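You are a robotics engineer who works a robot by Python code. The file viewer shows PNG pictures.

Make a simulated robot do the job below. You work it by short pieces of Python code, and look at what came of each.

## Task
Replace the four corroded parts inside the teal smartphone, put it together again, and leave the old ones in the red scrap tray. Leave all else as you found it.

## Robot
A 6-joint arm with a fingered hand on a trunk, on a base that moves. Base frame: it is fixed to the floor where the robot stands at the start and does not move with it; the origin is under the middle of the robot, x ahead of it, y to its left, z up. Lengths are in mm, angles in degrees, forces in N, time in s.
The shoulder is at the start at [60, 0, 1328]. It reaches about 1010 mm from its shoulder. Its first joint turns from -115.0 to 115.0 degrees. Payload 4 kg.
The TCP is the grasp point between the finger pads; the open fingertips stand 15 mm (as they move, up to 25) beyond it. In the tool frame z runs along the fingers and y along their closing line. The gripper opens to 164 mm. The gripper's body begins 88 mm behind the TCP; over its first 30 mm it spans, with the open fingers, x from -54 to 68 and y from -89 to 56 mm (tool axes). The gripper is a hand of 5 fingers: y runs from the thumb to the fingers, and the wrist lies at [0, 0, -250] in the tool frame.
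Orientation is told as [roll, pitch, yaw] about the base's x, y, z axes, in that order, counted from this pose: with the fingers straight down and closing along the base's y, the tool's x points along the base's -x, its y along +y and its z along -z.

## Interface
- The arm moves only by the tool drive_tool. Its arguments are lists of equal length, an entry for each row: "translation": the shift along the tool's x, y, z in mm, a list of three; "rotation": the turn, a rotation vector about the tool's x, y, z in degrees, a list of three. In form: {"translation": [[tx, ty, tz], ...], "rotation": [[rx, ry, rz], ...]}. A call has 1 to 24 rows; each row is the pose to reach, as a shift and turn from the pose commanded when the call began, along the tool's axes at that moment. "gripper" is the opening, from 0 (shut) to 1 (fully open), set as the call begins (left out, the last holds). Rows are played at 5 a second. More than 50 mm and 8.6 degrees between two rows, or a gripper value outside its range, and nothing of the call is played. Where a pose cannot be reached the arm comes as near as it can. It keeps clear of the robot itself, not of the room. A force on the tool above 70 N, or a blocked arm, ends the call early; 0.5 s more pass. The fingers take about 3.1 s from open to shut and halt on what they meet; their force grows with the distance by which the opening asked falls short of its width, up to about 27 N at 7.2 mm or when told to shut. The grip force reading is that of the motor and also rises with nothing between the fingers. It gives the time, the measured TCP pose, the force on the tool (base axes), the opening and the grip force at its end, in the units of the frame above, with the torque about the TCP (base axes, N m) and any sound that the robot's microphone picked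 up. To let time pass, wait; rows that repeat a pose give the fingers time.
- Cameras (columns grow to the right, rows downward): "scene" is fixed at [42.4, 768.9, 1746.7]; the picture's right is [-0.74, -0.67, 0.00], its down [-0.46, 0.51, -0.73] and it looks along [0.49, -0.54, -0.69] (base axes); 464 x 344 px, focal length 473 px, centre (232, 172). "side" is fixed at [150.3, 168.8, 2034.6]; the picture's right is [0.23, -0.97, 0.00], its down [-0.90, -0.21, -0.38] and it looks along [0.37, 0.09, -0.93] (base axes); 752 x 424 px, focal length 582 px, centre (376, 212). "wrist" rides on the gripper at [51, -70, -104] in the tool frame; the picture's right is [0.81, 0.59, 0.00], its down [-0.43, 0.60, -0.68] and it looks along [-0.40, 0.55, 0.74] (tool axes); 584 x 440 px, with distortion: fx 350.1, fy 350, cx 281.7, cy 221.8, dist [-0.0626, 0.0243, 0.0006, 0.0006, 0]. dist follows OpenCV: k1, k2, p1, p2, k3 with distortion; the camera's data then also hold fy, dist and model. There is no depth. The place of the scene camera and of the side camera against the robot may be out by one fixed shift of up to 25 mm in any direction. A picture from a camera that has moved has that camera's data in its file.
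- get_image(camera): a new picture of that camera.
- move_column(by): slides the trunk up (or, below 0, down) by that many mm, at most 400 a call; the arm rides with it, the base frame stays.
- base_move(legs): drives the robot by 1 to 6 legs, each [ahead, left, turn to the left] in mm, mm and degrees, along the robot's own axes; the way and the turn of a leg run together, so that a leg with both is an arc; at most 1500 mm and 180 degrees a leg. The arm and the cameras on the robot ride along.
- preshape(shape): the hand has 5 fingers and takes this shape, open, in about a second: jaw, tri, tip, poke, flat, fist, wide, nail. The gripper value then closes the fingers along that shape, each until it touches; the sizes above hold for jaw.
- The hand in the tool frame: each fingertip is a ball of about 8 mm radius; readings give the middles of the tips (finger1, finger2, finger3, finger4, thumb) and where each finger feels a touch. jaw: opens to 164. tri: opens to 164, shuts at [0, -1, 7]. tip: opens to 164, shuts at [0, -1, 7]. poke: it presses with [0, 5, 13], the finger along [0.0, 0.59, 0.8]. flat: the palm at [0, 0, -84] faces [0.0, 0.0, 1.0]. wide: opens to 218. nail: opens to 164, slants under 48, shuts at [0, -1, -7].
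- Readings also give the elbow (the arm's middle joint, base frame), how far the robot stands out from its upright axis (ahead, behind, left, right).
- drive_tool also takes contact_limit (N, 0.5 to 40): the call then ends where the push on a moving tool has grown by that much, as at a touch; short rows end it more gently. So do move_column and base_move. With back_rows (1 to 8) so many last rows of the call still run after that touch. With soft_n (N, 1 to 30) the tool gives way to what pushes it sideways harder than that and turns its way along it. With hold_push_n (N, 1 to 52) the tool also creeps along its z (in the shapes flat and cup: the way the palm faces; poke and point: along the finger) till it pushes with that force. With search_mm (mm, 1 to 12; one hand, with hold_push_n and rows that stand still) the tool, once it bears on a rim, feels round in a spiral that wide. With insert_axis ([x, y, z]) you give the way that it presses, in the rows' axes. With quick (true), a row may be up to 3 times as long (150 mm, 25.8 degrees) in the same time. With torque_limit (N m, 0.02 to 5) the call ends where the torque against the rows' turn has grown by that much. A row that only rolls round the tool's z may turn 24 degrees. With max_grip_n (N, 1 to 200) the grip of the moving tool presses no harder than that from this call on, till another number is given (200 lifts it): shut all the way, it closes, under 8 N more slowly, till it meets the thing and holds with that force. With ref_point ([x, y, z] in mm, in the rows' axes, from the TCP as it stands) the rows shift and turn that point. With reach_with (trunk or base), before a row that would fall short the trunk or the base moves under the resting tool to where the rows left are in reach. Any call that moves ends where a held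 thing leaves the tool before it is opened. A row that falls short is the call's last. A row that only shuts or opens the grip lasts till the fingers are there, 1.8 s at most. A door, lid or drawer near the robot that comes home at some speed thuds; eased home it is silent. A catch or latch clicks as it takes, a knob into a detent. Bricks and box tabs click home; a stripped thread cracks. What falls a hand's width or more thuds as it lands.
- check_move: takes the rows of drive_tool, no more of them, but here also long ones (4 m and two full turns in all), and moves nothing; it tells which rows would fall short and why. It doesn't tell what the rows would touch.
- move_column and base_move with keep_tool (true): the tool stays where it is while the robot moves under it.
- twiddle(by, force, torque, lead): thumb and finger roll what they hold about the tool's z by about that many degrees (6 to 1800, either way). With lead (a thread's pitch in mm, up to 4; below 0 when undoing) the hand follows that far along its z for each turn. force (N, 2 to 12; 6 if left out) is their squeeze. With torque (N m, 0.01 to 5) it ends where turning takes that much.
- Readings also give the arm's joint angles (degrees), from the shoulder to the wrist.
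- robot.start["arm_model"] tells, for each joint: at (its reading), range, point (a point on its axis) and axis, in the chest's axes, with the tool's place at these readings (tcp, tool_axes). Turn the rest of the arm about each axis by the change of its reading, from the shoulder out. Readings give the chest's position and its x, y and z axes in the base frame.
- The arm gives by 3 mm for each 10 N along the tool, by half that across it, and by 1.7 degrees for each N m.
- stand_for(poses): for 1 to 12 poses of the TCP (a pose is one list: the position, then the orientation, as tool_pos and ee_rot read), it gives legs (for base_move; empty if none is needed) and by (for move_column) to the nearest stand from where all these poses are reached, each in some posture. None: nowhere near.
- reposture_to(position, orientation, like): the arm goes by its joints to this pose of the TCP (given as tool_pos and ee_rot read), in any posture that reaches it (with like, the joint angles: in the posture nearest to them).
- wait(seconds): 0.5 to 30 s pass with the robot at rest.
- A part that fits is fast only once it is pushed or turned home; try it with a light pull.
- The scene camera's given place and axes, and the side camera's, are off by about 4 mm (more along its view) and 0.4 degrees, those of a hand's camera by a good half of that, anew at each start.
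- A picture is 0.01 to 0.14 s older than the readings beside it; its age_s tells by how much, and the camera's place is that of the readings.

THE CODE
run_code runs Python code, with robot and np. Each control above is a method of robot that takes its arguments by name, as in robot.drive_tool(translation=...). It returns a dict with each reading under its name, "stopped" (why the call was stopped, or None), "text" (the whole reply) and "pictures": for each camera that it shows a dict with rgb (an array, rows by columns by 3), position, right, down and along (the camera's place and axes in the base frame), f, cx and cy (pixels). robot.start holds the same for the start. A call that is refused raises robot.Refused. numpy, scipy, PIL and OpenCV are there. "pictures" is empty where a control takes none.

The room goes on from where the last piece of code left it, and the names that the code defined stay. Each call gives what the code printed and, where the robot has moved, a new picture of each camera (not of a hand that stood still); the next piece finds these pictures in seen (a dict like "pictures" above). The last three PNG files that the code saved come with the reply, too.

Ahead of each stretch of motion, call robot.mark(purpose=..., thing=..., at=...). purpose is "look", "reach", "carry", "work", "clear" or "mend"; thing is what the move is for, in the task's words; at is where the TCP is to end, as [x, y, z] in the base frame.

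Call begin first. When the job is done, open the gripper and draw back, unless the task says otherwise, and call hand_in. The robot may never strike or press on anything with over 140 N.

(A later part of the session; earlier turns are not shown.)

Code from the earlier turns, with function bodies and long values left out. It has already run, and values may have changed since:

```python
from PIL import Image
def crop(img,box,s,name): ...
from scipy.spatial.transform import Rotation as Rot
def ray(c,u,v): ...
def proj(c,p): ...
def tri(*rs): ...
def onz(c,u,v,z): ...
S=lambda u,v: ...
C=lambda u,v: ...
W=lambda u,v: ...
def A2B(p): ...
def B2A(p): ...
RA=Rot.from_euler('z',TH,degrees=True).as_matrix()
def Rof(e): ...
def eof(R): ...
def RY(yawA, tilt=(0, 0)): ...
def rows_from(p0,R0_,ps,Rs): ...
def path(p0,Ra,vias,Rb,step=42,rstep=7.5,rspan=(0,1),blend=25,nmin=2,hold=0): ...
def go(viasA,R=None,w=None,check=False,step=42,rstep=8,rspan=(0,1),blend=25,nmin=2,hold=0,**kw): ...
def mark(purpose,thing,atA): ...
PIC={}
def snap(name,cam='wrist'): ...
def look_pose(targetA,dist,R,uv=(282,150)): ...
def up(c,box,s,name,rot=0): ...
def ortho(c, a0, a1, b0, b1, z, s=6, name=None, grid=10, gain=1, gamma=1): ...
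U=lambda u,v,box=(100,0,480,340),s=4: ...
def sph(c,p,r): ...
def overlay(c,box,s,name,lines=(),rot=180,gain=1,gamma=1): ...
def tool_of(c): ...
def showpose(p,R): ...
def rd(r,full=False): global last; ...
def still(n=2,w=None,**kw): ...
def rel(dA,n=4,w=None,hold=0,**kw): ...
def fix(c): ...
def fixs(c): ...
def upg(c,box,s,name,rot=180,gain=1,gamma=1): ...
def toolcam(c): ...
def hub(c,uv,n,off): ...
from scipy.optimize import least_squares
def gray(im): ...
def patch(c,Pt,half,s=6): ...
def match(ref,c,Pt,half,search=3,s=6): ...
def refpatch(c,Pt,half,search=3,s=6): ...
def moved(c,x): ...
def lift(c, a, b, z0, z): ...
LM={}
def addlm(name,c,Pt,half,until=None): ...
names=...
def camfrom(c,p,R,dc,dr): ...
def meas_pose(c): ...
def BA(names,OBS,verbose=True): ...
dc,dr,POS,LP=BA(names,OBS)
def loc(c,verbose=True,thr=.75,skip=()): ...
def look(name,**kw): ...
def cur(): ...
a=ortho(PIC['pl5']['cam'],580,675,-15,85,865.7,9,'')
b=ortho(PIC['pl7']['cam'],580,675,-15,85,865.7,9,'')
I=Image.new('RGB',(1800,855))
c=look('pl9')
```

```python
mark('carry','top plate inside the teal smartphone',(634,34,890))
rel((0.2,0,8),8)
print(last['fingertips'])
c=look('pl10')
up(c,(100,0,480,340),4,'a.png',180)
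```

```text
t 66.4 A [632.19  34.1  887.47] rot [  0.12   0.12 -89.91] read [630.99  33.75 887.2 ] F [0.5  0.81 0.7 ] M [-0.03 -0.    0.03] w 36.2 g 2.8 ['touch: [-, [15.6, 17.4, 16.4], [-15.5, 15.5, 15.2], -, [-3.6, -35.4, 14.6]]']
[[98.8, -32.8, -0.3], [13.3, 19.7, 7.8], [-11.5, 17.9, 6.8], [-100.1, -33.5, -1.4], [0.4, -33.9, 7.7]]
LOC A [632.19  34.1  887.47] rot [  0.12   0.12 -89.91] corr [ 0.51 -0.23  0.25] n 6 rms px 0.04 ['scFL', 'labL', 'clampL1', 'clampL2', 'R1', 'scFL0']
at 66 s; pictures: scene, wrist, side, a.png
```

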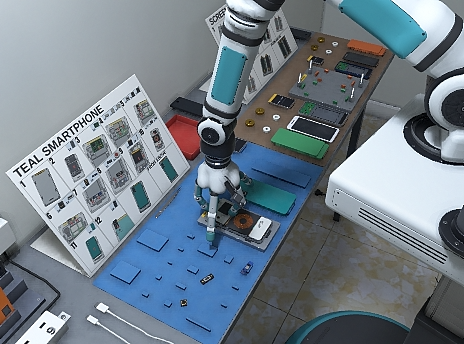

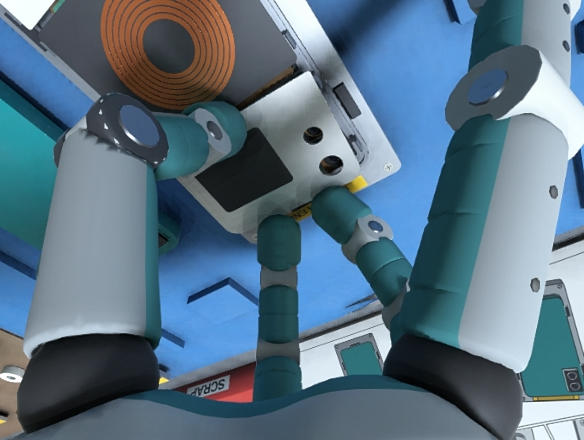

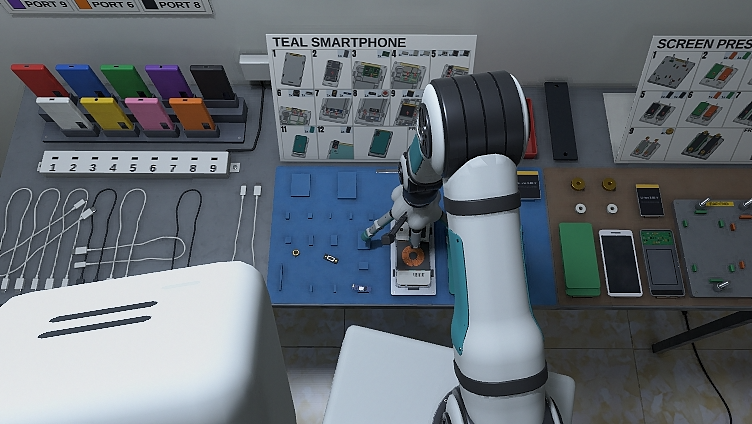

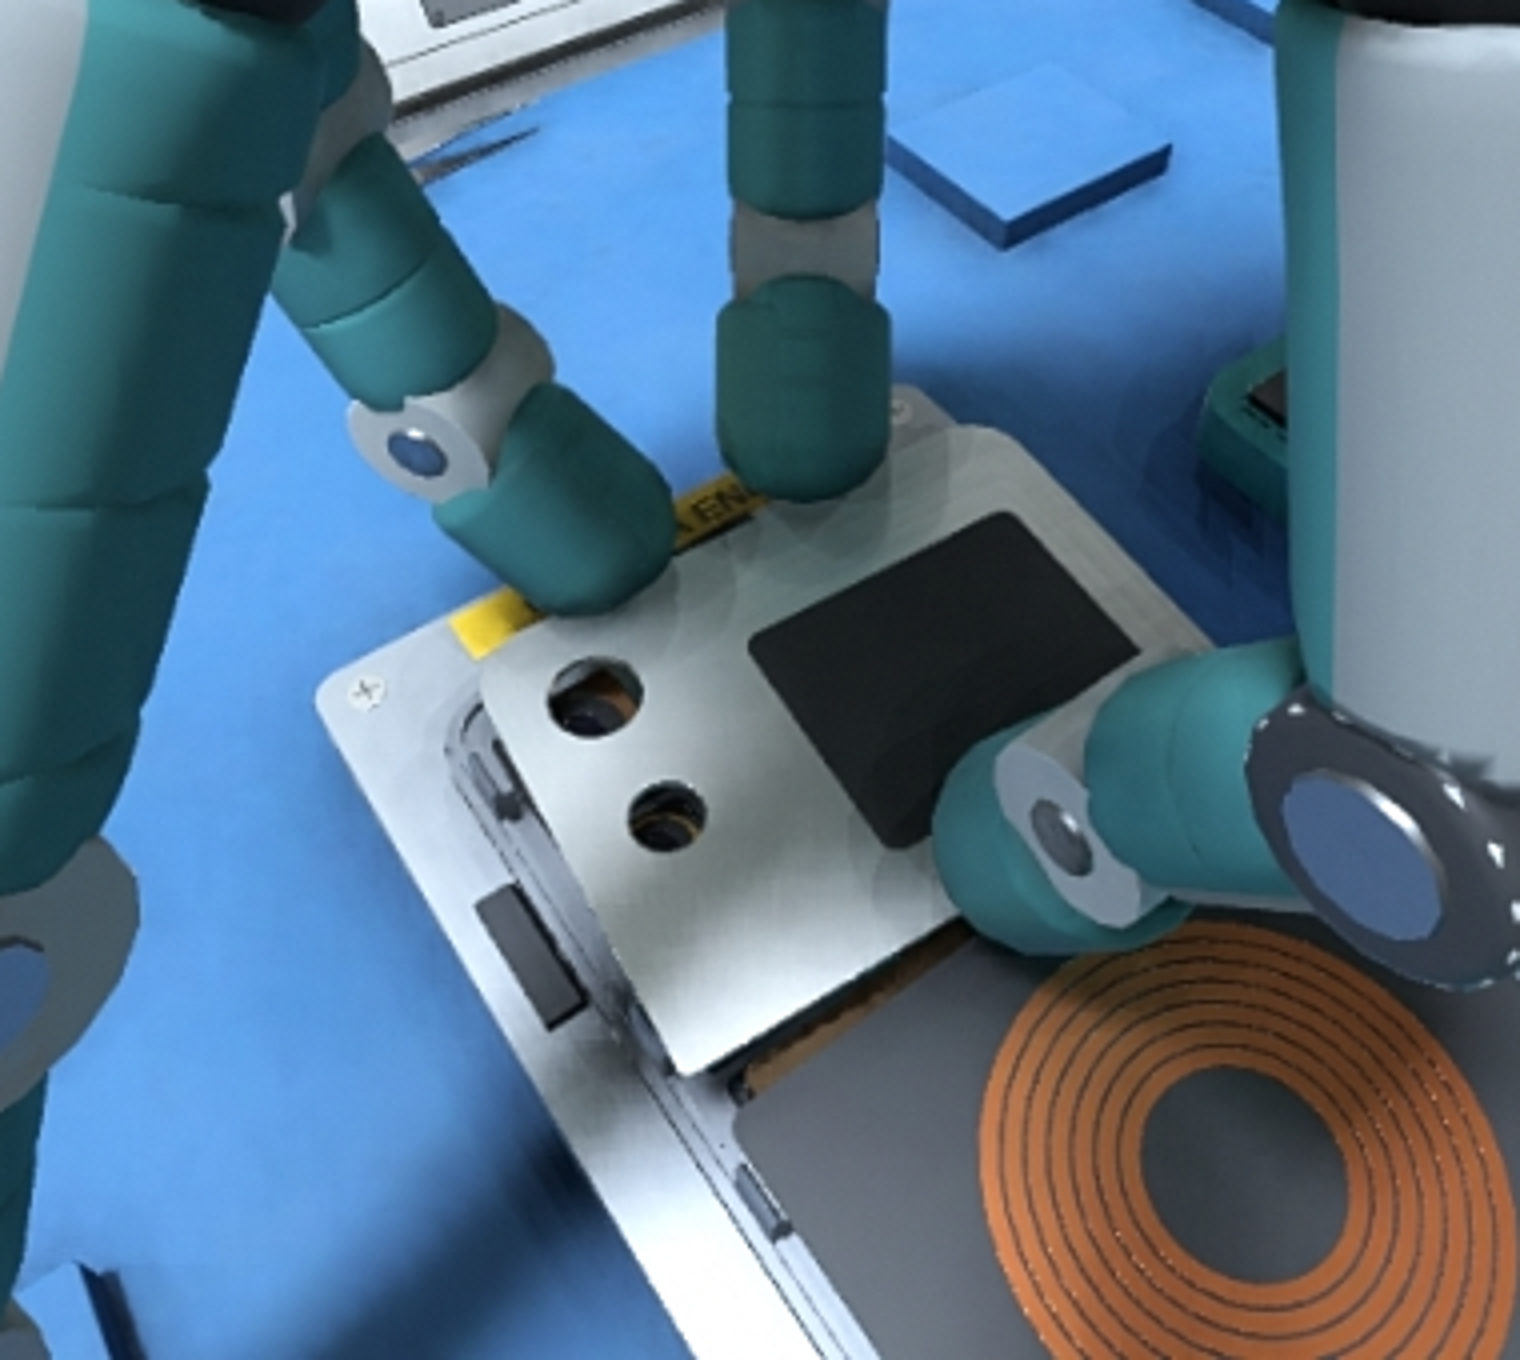

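```python
mark('carry','top plate inside the teal smartphone',(615.8,140.5,864.7))
go([(632,34,896),(615.8,140.5,896),(615.8,140.5,872)],RY(-85.5),step=16,blend=14)
c=look('pl11')
ortho(c['cam'],560,660,90,190,857,10,'a.png')
ortho(c['cam'],560,660,90,190,849.2,10,'b.png')
up(c,(100,0,480,340),4,'c.png',180)
```

```text
t 69.3 A [615.44 138.46 872.72] rot [ -0.24  -0.23 -85.93] read [615.83 139.57 872.  ] F [-0.12 -0.49 -0.3 ] M [-0.   -0.01  0.02] w 36.1 g 3.5 ['touch: [-, [15.0, 18.1, 14.8], [-14.0, 15.3, 14.7], -, [-3.4, -35.1, 14.9]]']
LOC A [615.44 138.46 872.72] rot [ -0.24  -0.23 -85.93] corr [-0.29 -1.59  0.43] n 2 rms px 0.40 ['scFL', 'labL']
at 69 s; pictures: scene, wrist, side, a.png, b.png, c.png
```

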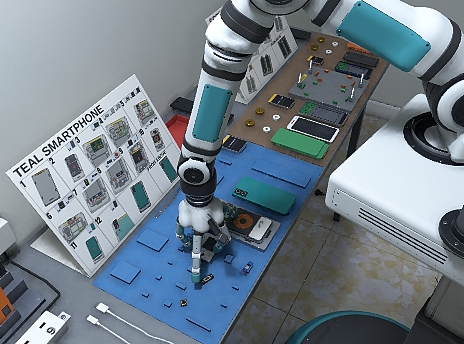

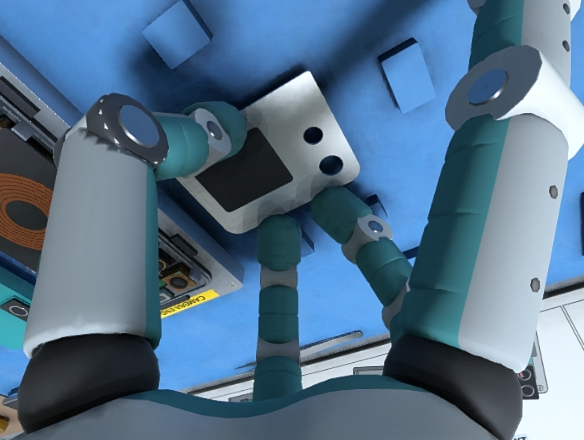

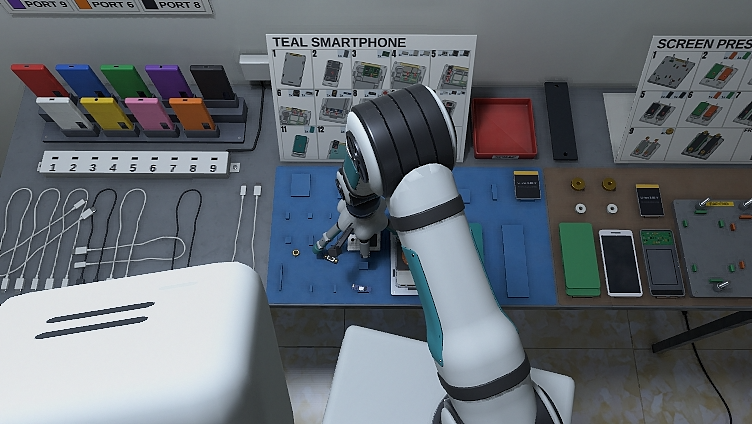

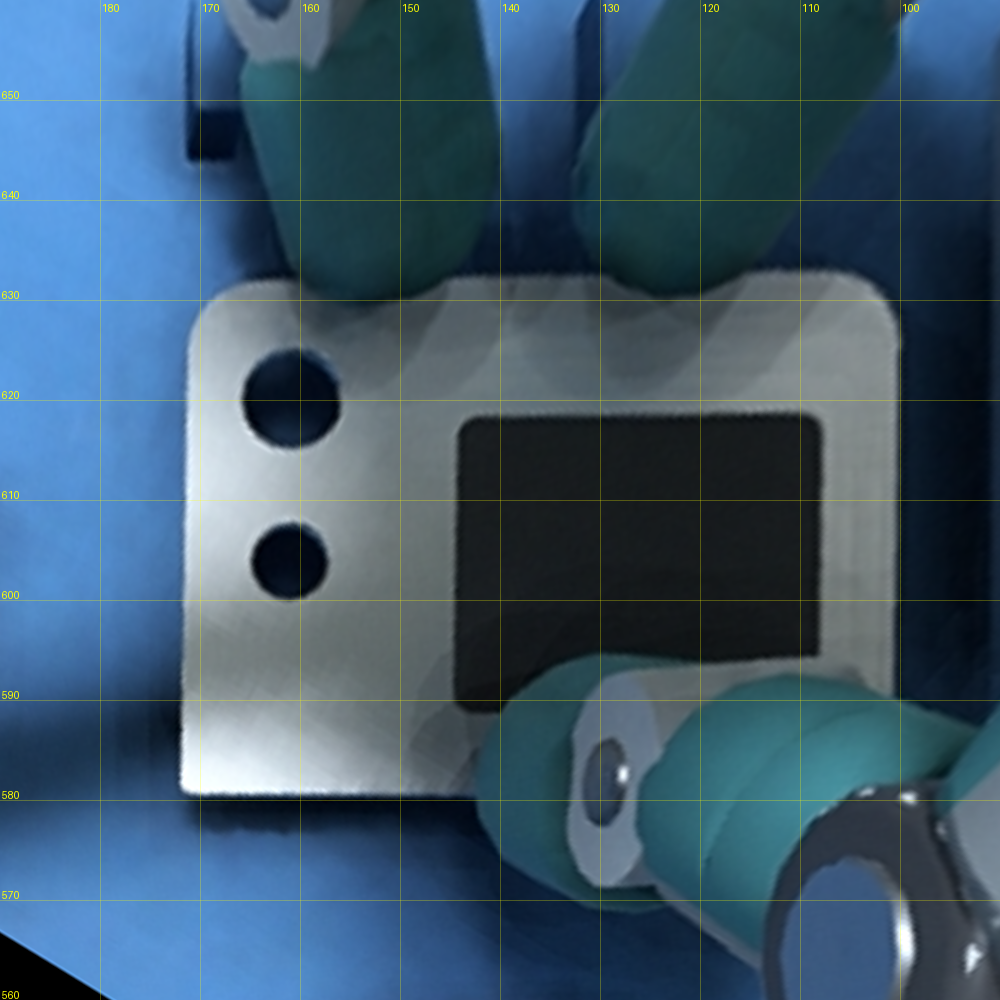

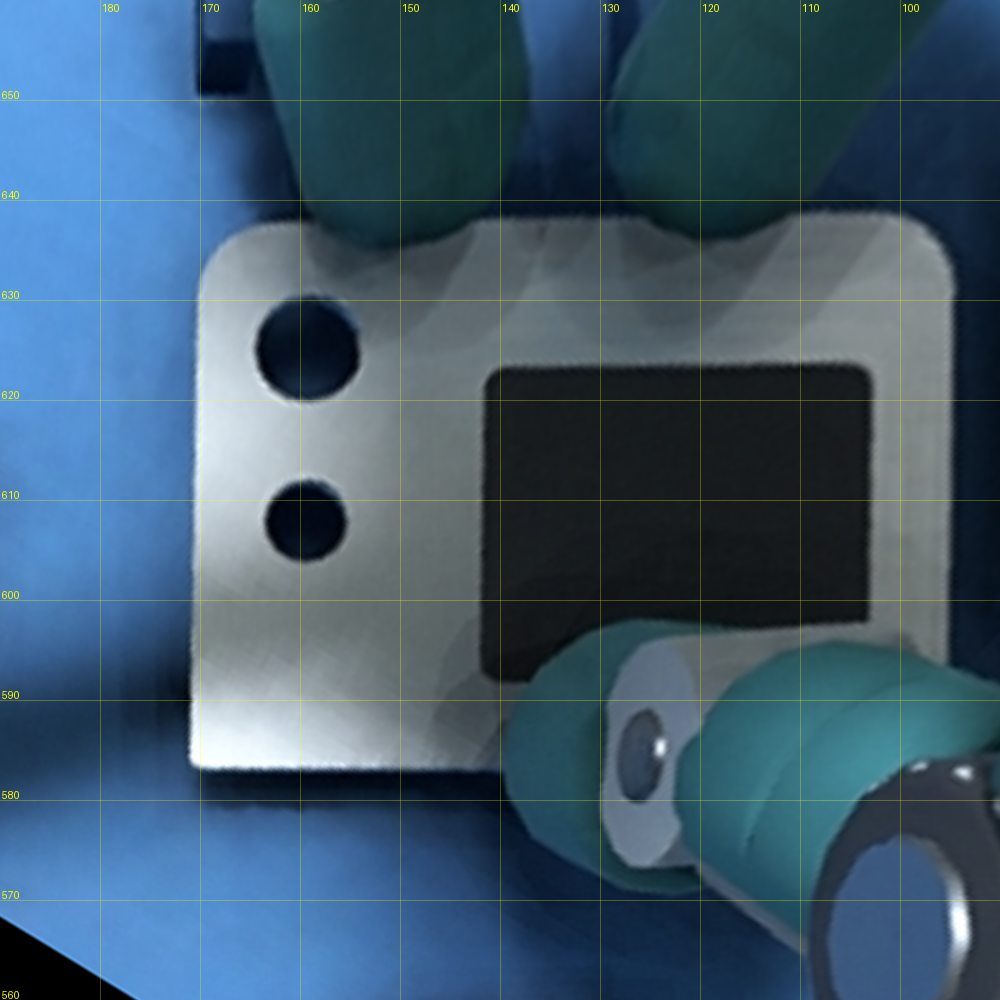

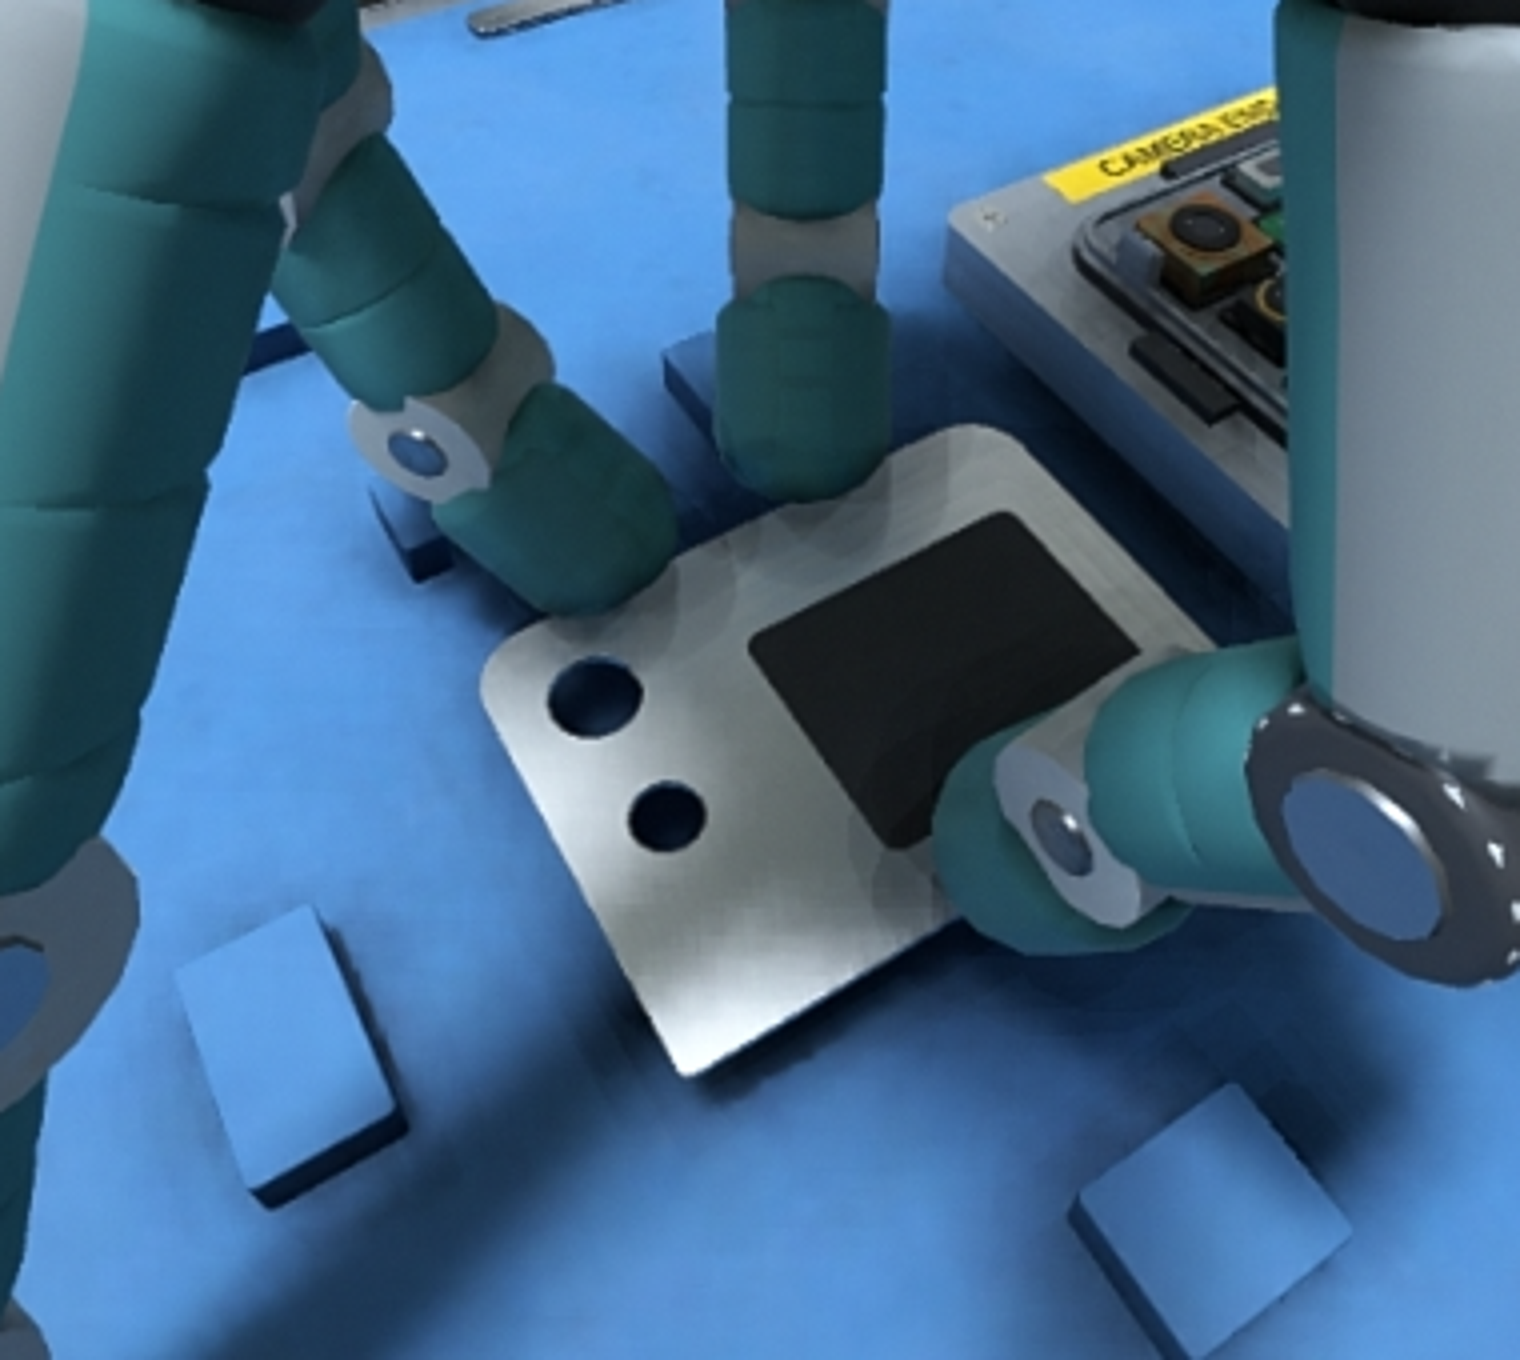

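```python
rel((0,0.7,-10),8,contact_limit=1.5)
print(last['fingertips'])
```

```text
t 70.7 A [616.   139.42 870.58] rot [ -0.33  -0.48 -85.97] read [615.33 140.1  870.2 ] F [-0.78  0.18  1.2 ] M [-0.15  0.06 -0.02] w 36.1 g 3.5 ['touch: [-, [14.7, 18.7, 15.7], [-14.6, 15.5, 15.8], [-101.2, -33.0, 6.7], [-2.5, -35.1, 15.2]]', "stopped in row 4: the force on the tool changed by as much as was asked; the commanded pose now lies on the row's line, as far along as the tool got"]
[[98.8, -32.8, -0.3], [13.3, 19.7, 7.8], [-11.5, 17.9, 6.8], [-100.4, -33.6, -1.4], [0.4, -33.9, 7.7]]
at 71 s; pictures: scene, wrist, side
```

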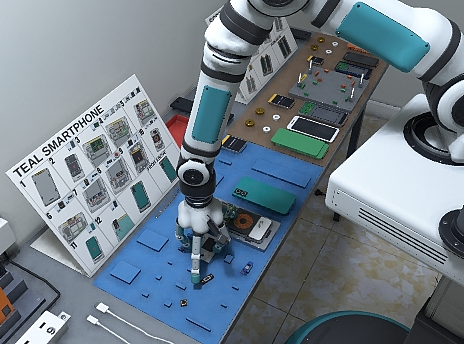

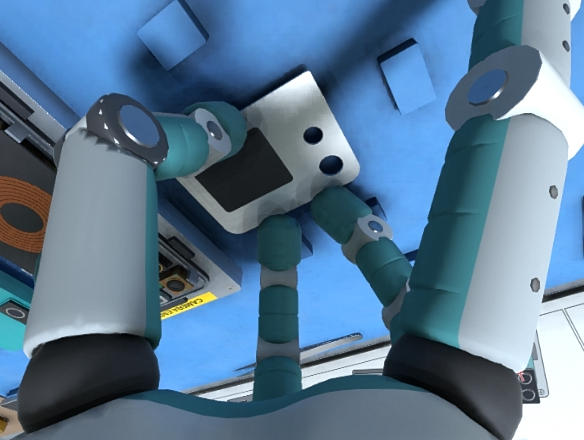

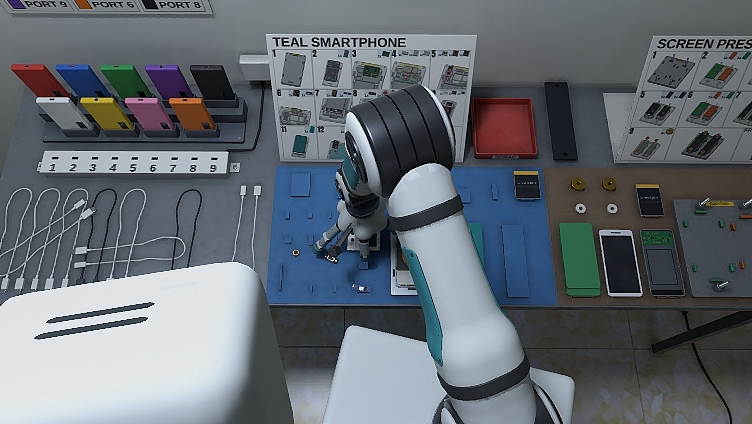

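```python
p,R=cur()
Rt=RA@Rot.from_rotvec([-3.6,0.4,0],degrees=True).as_matrix()@RA.T@R
go([B2A(p)+[0,1,-7.5]],Rt,nmin=7,rspan=(0,.7),contact_limit=1.8)
print(last['fingertips'])
```

```text
t 72.2 A [615.75 140.36 867.08] rot [ -0.65  -2.92 -85.79] read [616.12 141.25 865.8 ] F [-0.18  0.56 -0.2 ] M [-0.05  0.01 -0.02] w 36.2 g 3.7 ['touch: [-, [15.5, 16.8, 16.9], [-14.0, 15.1, 13.6], -, [-2.1, -35.8, 14.9]]', "stopped in row 5: the force on the tool changed by as much as was asked; the commanded pose now lies on the row's line, as far along as the tool got"]
[[98.8, -32.8, -0.3], [13.3, 19.7, 7.8], [-11.5, 17.9, 6.8], [-101.0, -32.8, -1.0], [0.4, -33.9, 7.7]]
at 72 s; pictures: scene, wrist, side
```

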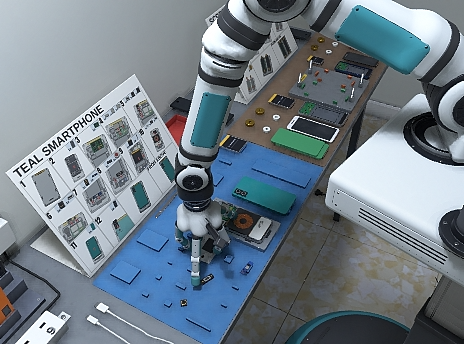

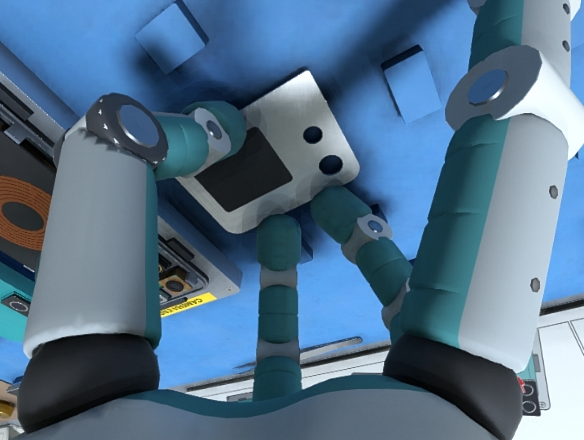

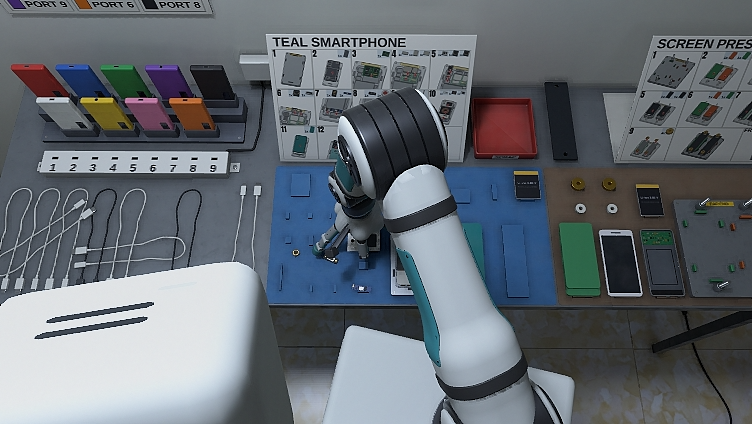

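```python
rel((0,0,-1.4),2)
mark('clear','top plate inside the teal smartphone',(616,140.5,865))
still(1,w=56)
c=look('pl12')
ortho(c['cam'],560,660,90,190,850,10,'a.png')
```

```text
t 72.7 A [615.67 140.38 867.01] rot [ -0.57  -2.91 -85.78] read [616.   141.18 865.7 ] F [0.5  0.39 4.  ] M [ 0.    0.02 -0.01] w 36.2 g 3.3 ['touch: [-, [13.6, 17.6, 16.4], [-14.0, 15.5, 15.2], [-100.2, -33.2, 5.6], [-2.7, -35.9, 15.0]]']
t 74.0 A [615.11 140.05 866.22] rot [ -0.68  -3.24 -85.67] read [615.64 140.95 864.5 ] F [-0.1   0.02 -0.3 ] M [-0.01  0.   -0.01] w 55.7 g 0.1 ['mean force: [0.23, 0.13, 0.83]']
LOC A [615.11 140.06 866.22] rot [ -0.68  -3.24 -85.67] corr [-0.17 -1.24  0.65] n 3 rms px 0.35 ['scFL', 'labL', 'txt']
at 74 s; pictures: scene, wrist, side, a.png
```

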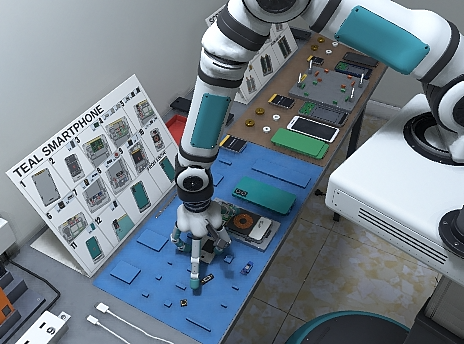

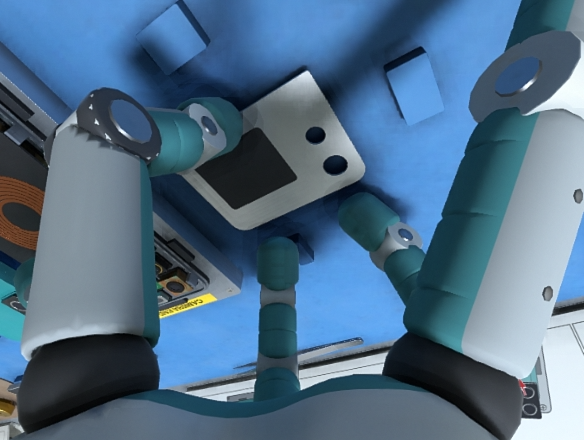

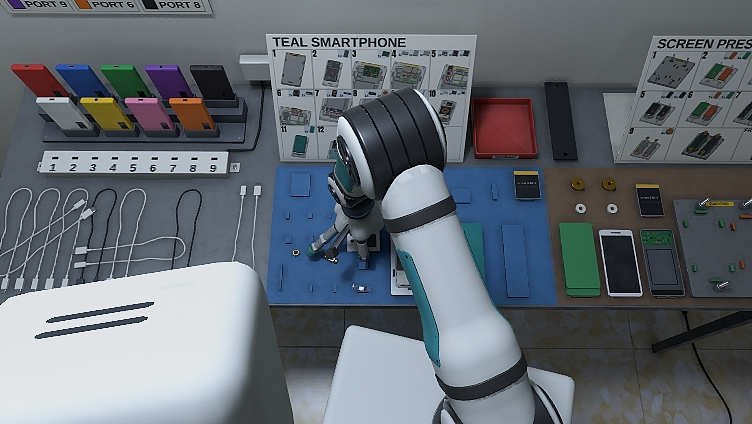

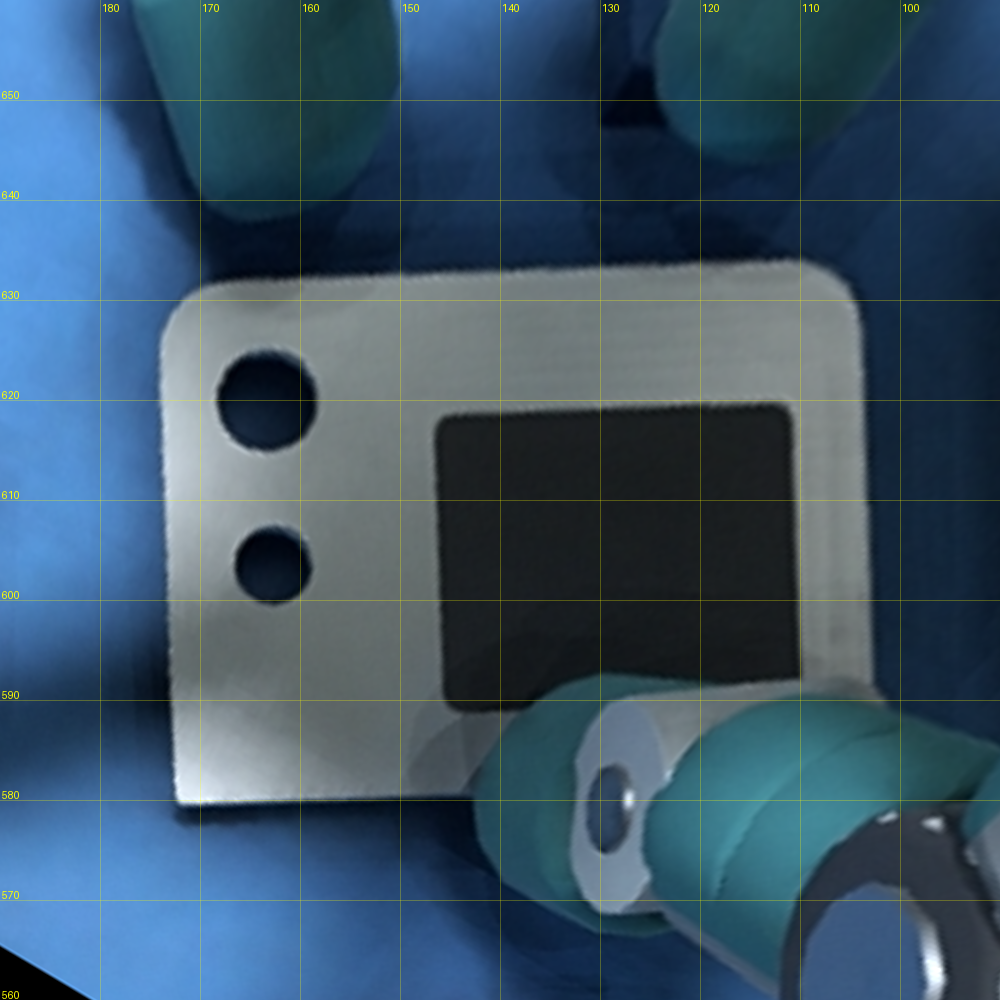

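```python
mark('reach','charging coil plate inside the teal smartphone',(566.6,48,879))
p,R=cur();pa=B2A(p)
go([pa+[0,0,26],(566.6,48,900),(566.6,48,887)],RY(0),w=84,rspan=(.15,.9),blend=14,step=22)
print(last['fingertips'])
c=look('co1')
ortho(c['cam'],495,675,-15,85,864.8,7,'a.png')
up(c,(100,0,480,340),4,'b.png',180)
```

```text
t 78.3 A [567.28  47.24 885.38] rot [-0.04  0.13 -0.07] read [567.95  48.75 884.1 ] F [0.43 0.51 0.2 ] M [-0.04  0.01  0.  ] w 82.8 g 0.1 []
[[113.0, -36.9, -10.6], [29.1, 39.3, 6.8], [-28.6, 40.1, 7.1], [-110.0, -35.3, -7.8], [0.1, -49.7, 7.0]]
LOC A [567.27  47.24 885.38] rot [-0.04  0.12 -0.06] corr [-0.22 -1.3   0.08] n 8 rms px 0.08 ['scFL', 'labL', 'clampN1', 'slot1', 'slot2', 's5b', 'scFL0', 'coil0']
at 78 s; pictures: scene, wrist, side, a.png, b.png
```

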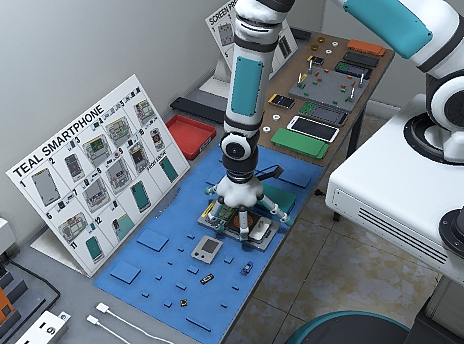

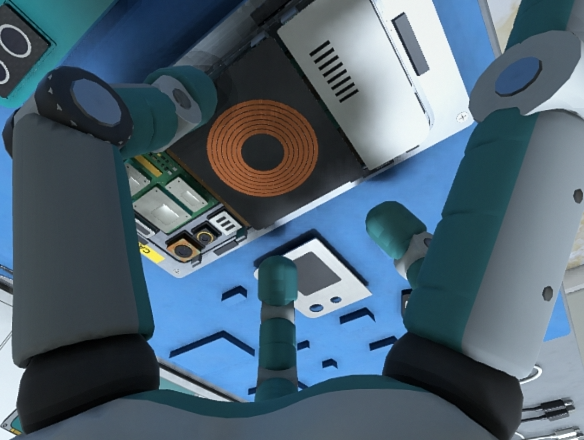

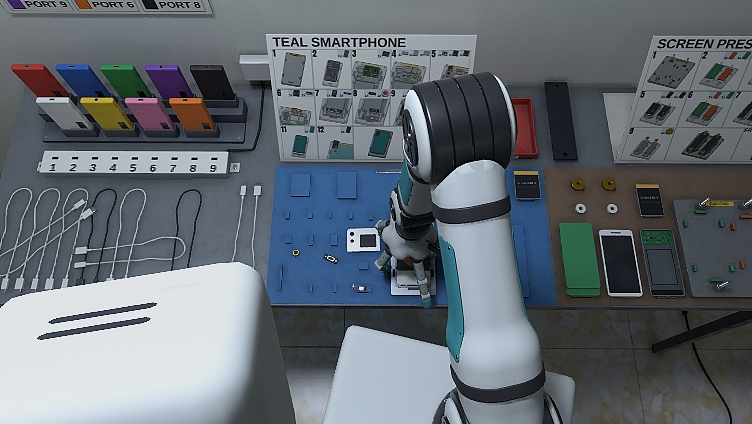

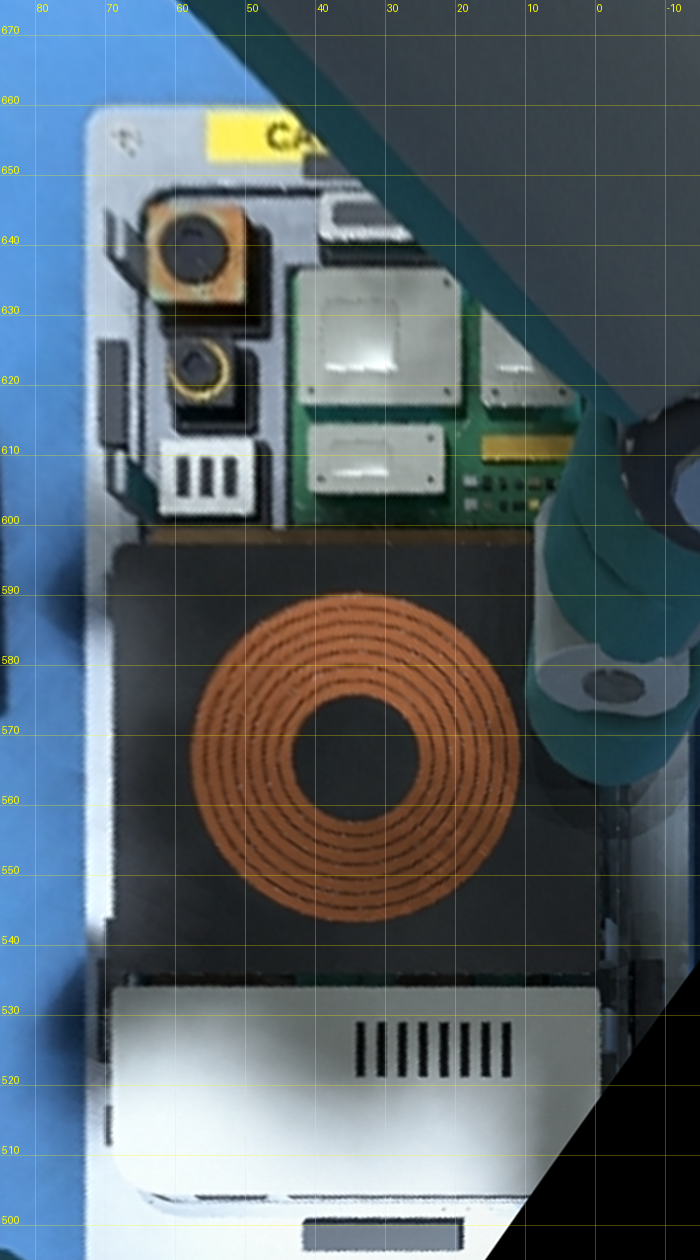

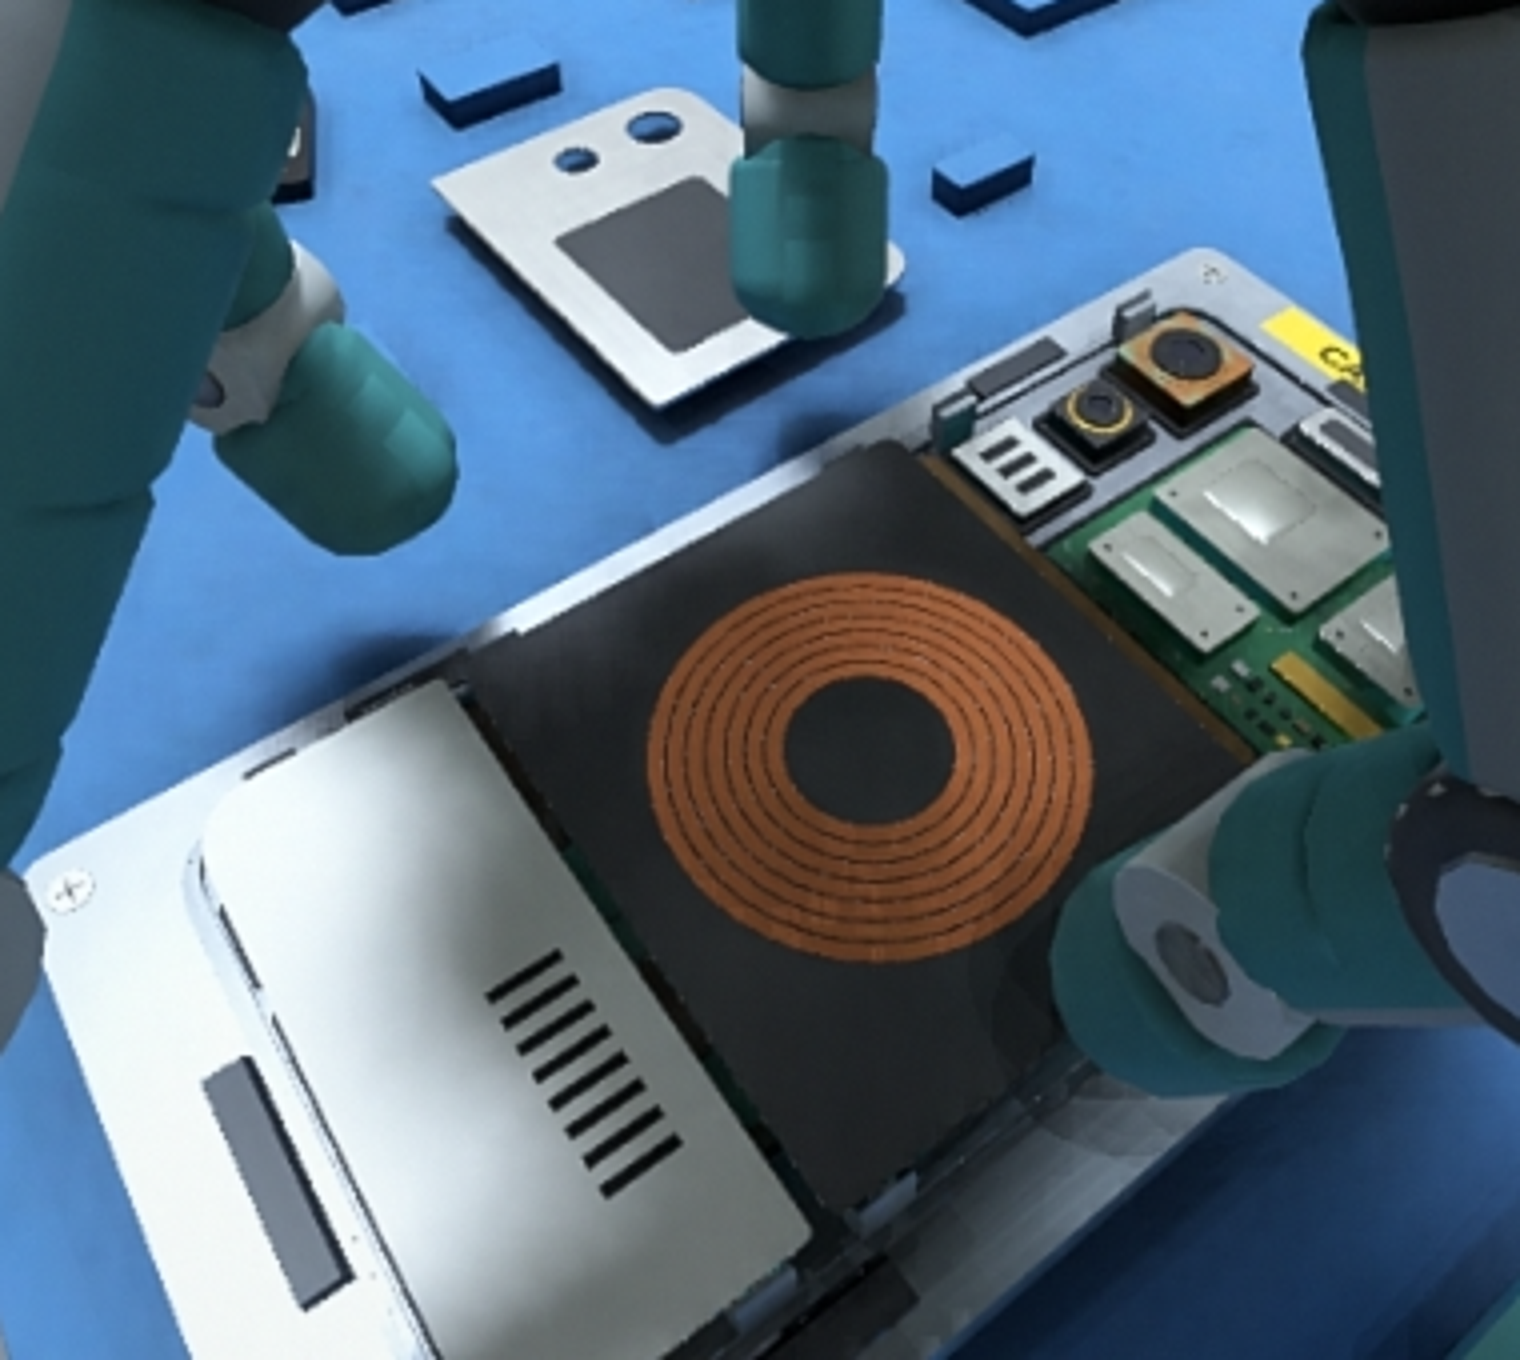

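```python
go([(566.6,48,878.6)],RY(0),nmin=6,contact_limit=1.5)
print(last['fingertips'])
c=look('co2')
```

```text
t 79.8 A [566.71  48.31 879.37] rot [-0.09  0.13 -0.13] read [566.98  48.98 878.5 ] F [-0.83  0.4   0.5 ] M [-0.07 -0.    0.  ] w 83.0 g 0.1 ['touch: [-, -, -, -, [-0.2, -50.2, 13.5]]']
[[113.0, -36.9, -10.6], [29.1, 39.3, 6.8], [-28.6, 40.1, 7.1], [-110.0, -35.3, -7.8], [0.1, -49.7, 7.0]]
LOC A [566.71  48.31 879.37] rot [-0.09  0.13 -0.13] corr [-0.15 -0.79  0.41] n 9 rms px 0.10 ['scFL', 'labL', 'clampN1', 'clampN2', 'slot1', 'slot2', 's5b', 'scFL0', 'coil0']
at 80 s; pictures: scene, wrist, side
```

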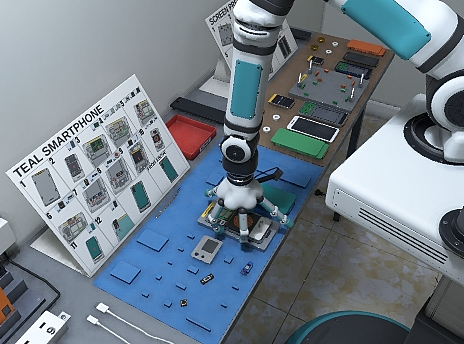

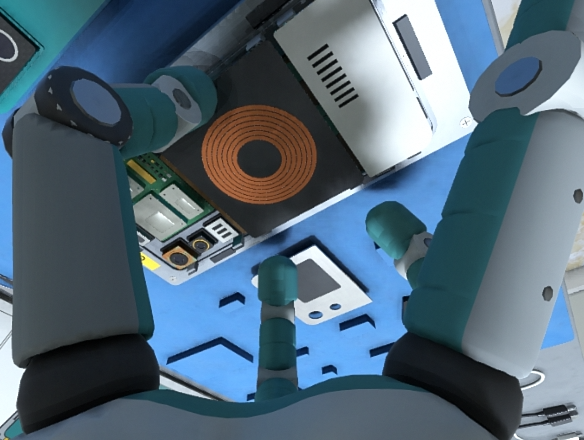

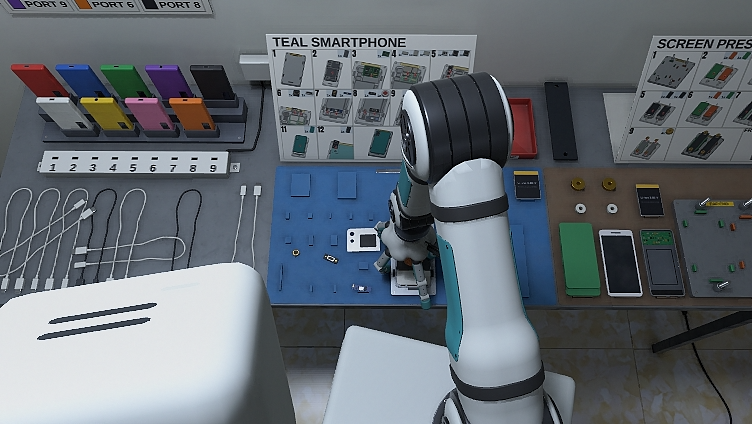

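```python
mark('work','charging coil plate inside the teal smartphone',(566.6,48,885))
still(8,w=0,max_grip_n=6)
print(last['fingertips'])
c=look('co3')
up(c,(100,0,480,340),4,'b.png',180)
```

```text
t 83.1 A [565.92  48.86 880.62] rot [ 0.15  0.34 -0.01] read [566.69  50.38 880.9 ] F [-2.44  0.99  4.8 ] M [0.16 0.1  0.01] w 56.7 g 5.8 ['mean force: [-0.78, 0.05, 3.03]', 'touch: [-, [16.3, 20.4, 15.8], -, -, [-4.3, -50.5, 15.7]]']
[[99.4, -32.6, 0.2], [15.1, 22.4, 8.4], [-15.0, 20.7, 3.2], [-95.5, -31.5, 2.7], [0.9, -46.6, 6.0]]
LOC A [565.92  48.85 880.61] rot [ 0.15  0.34 -0.01] corr [-0.57 -1.2  -0.1 ] n 8 rms px 0.10 ['scFL', 'clampN1', 'slot1', 'slot2', 's5b', 'bpc', 'scFL0', 'coil0']
at 83 s; pictures: scene, wrist, side, b.png
```

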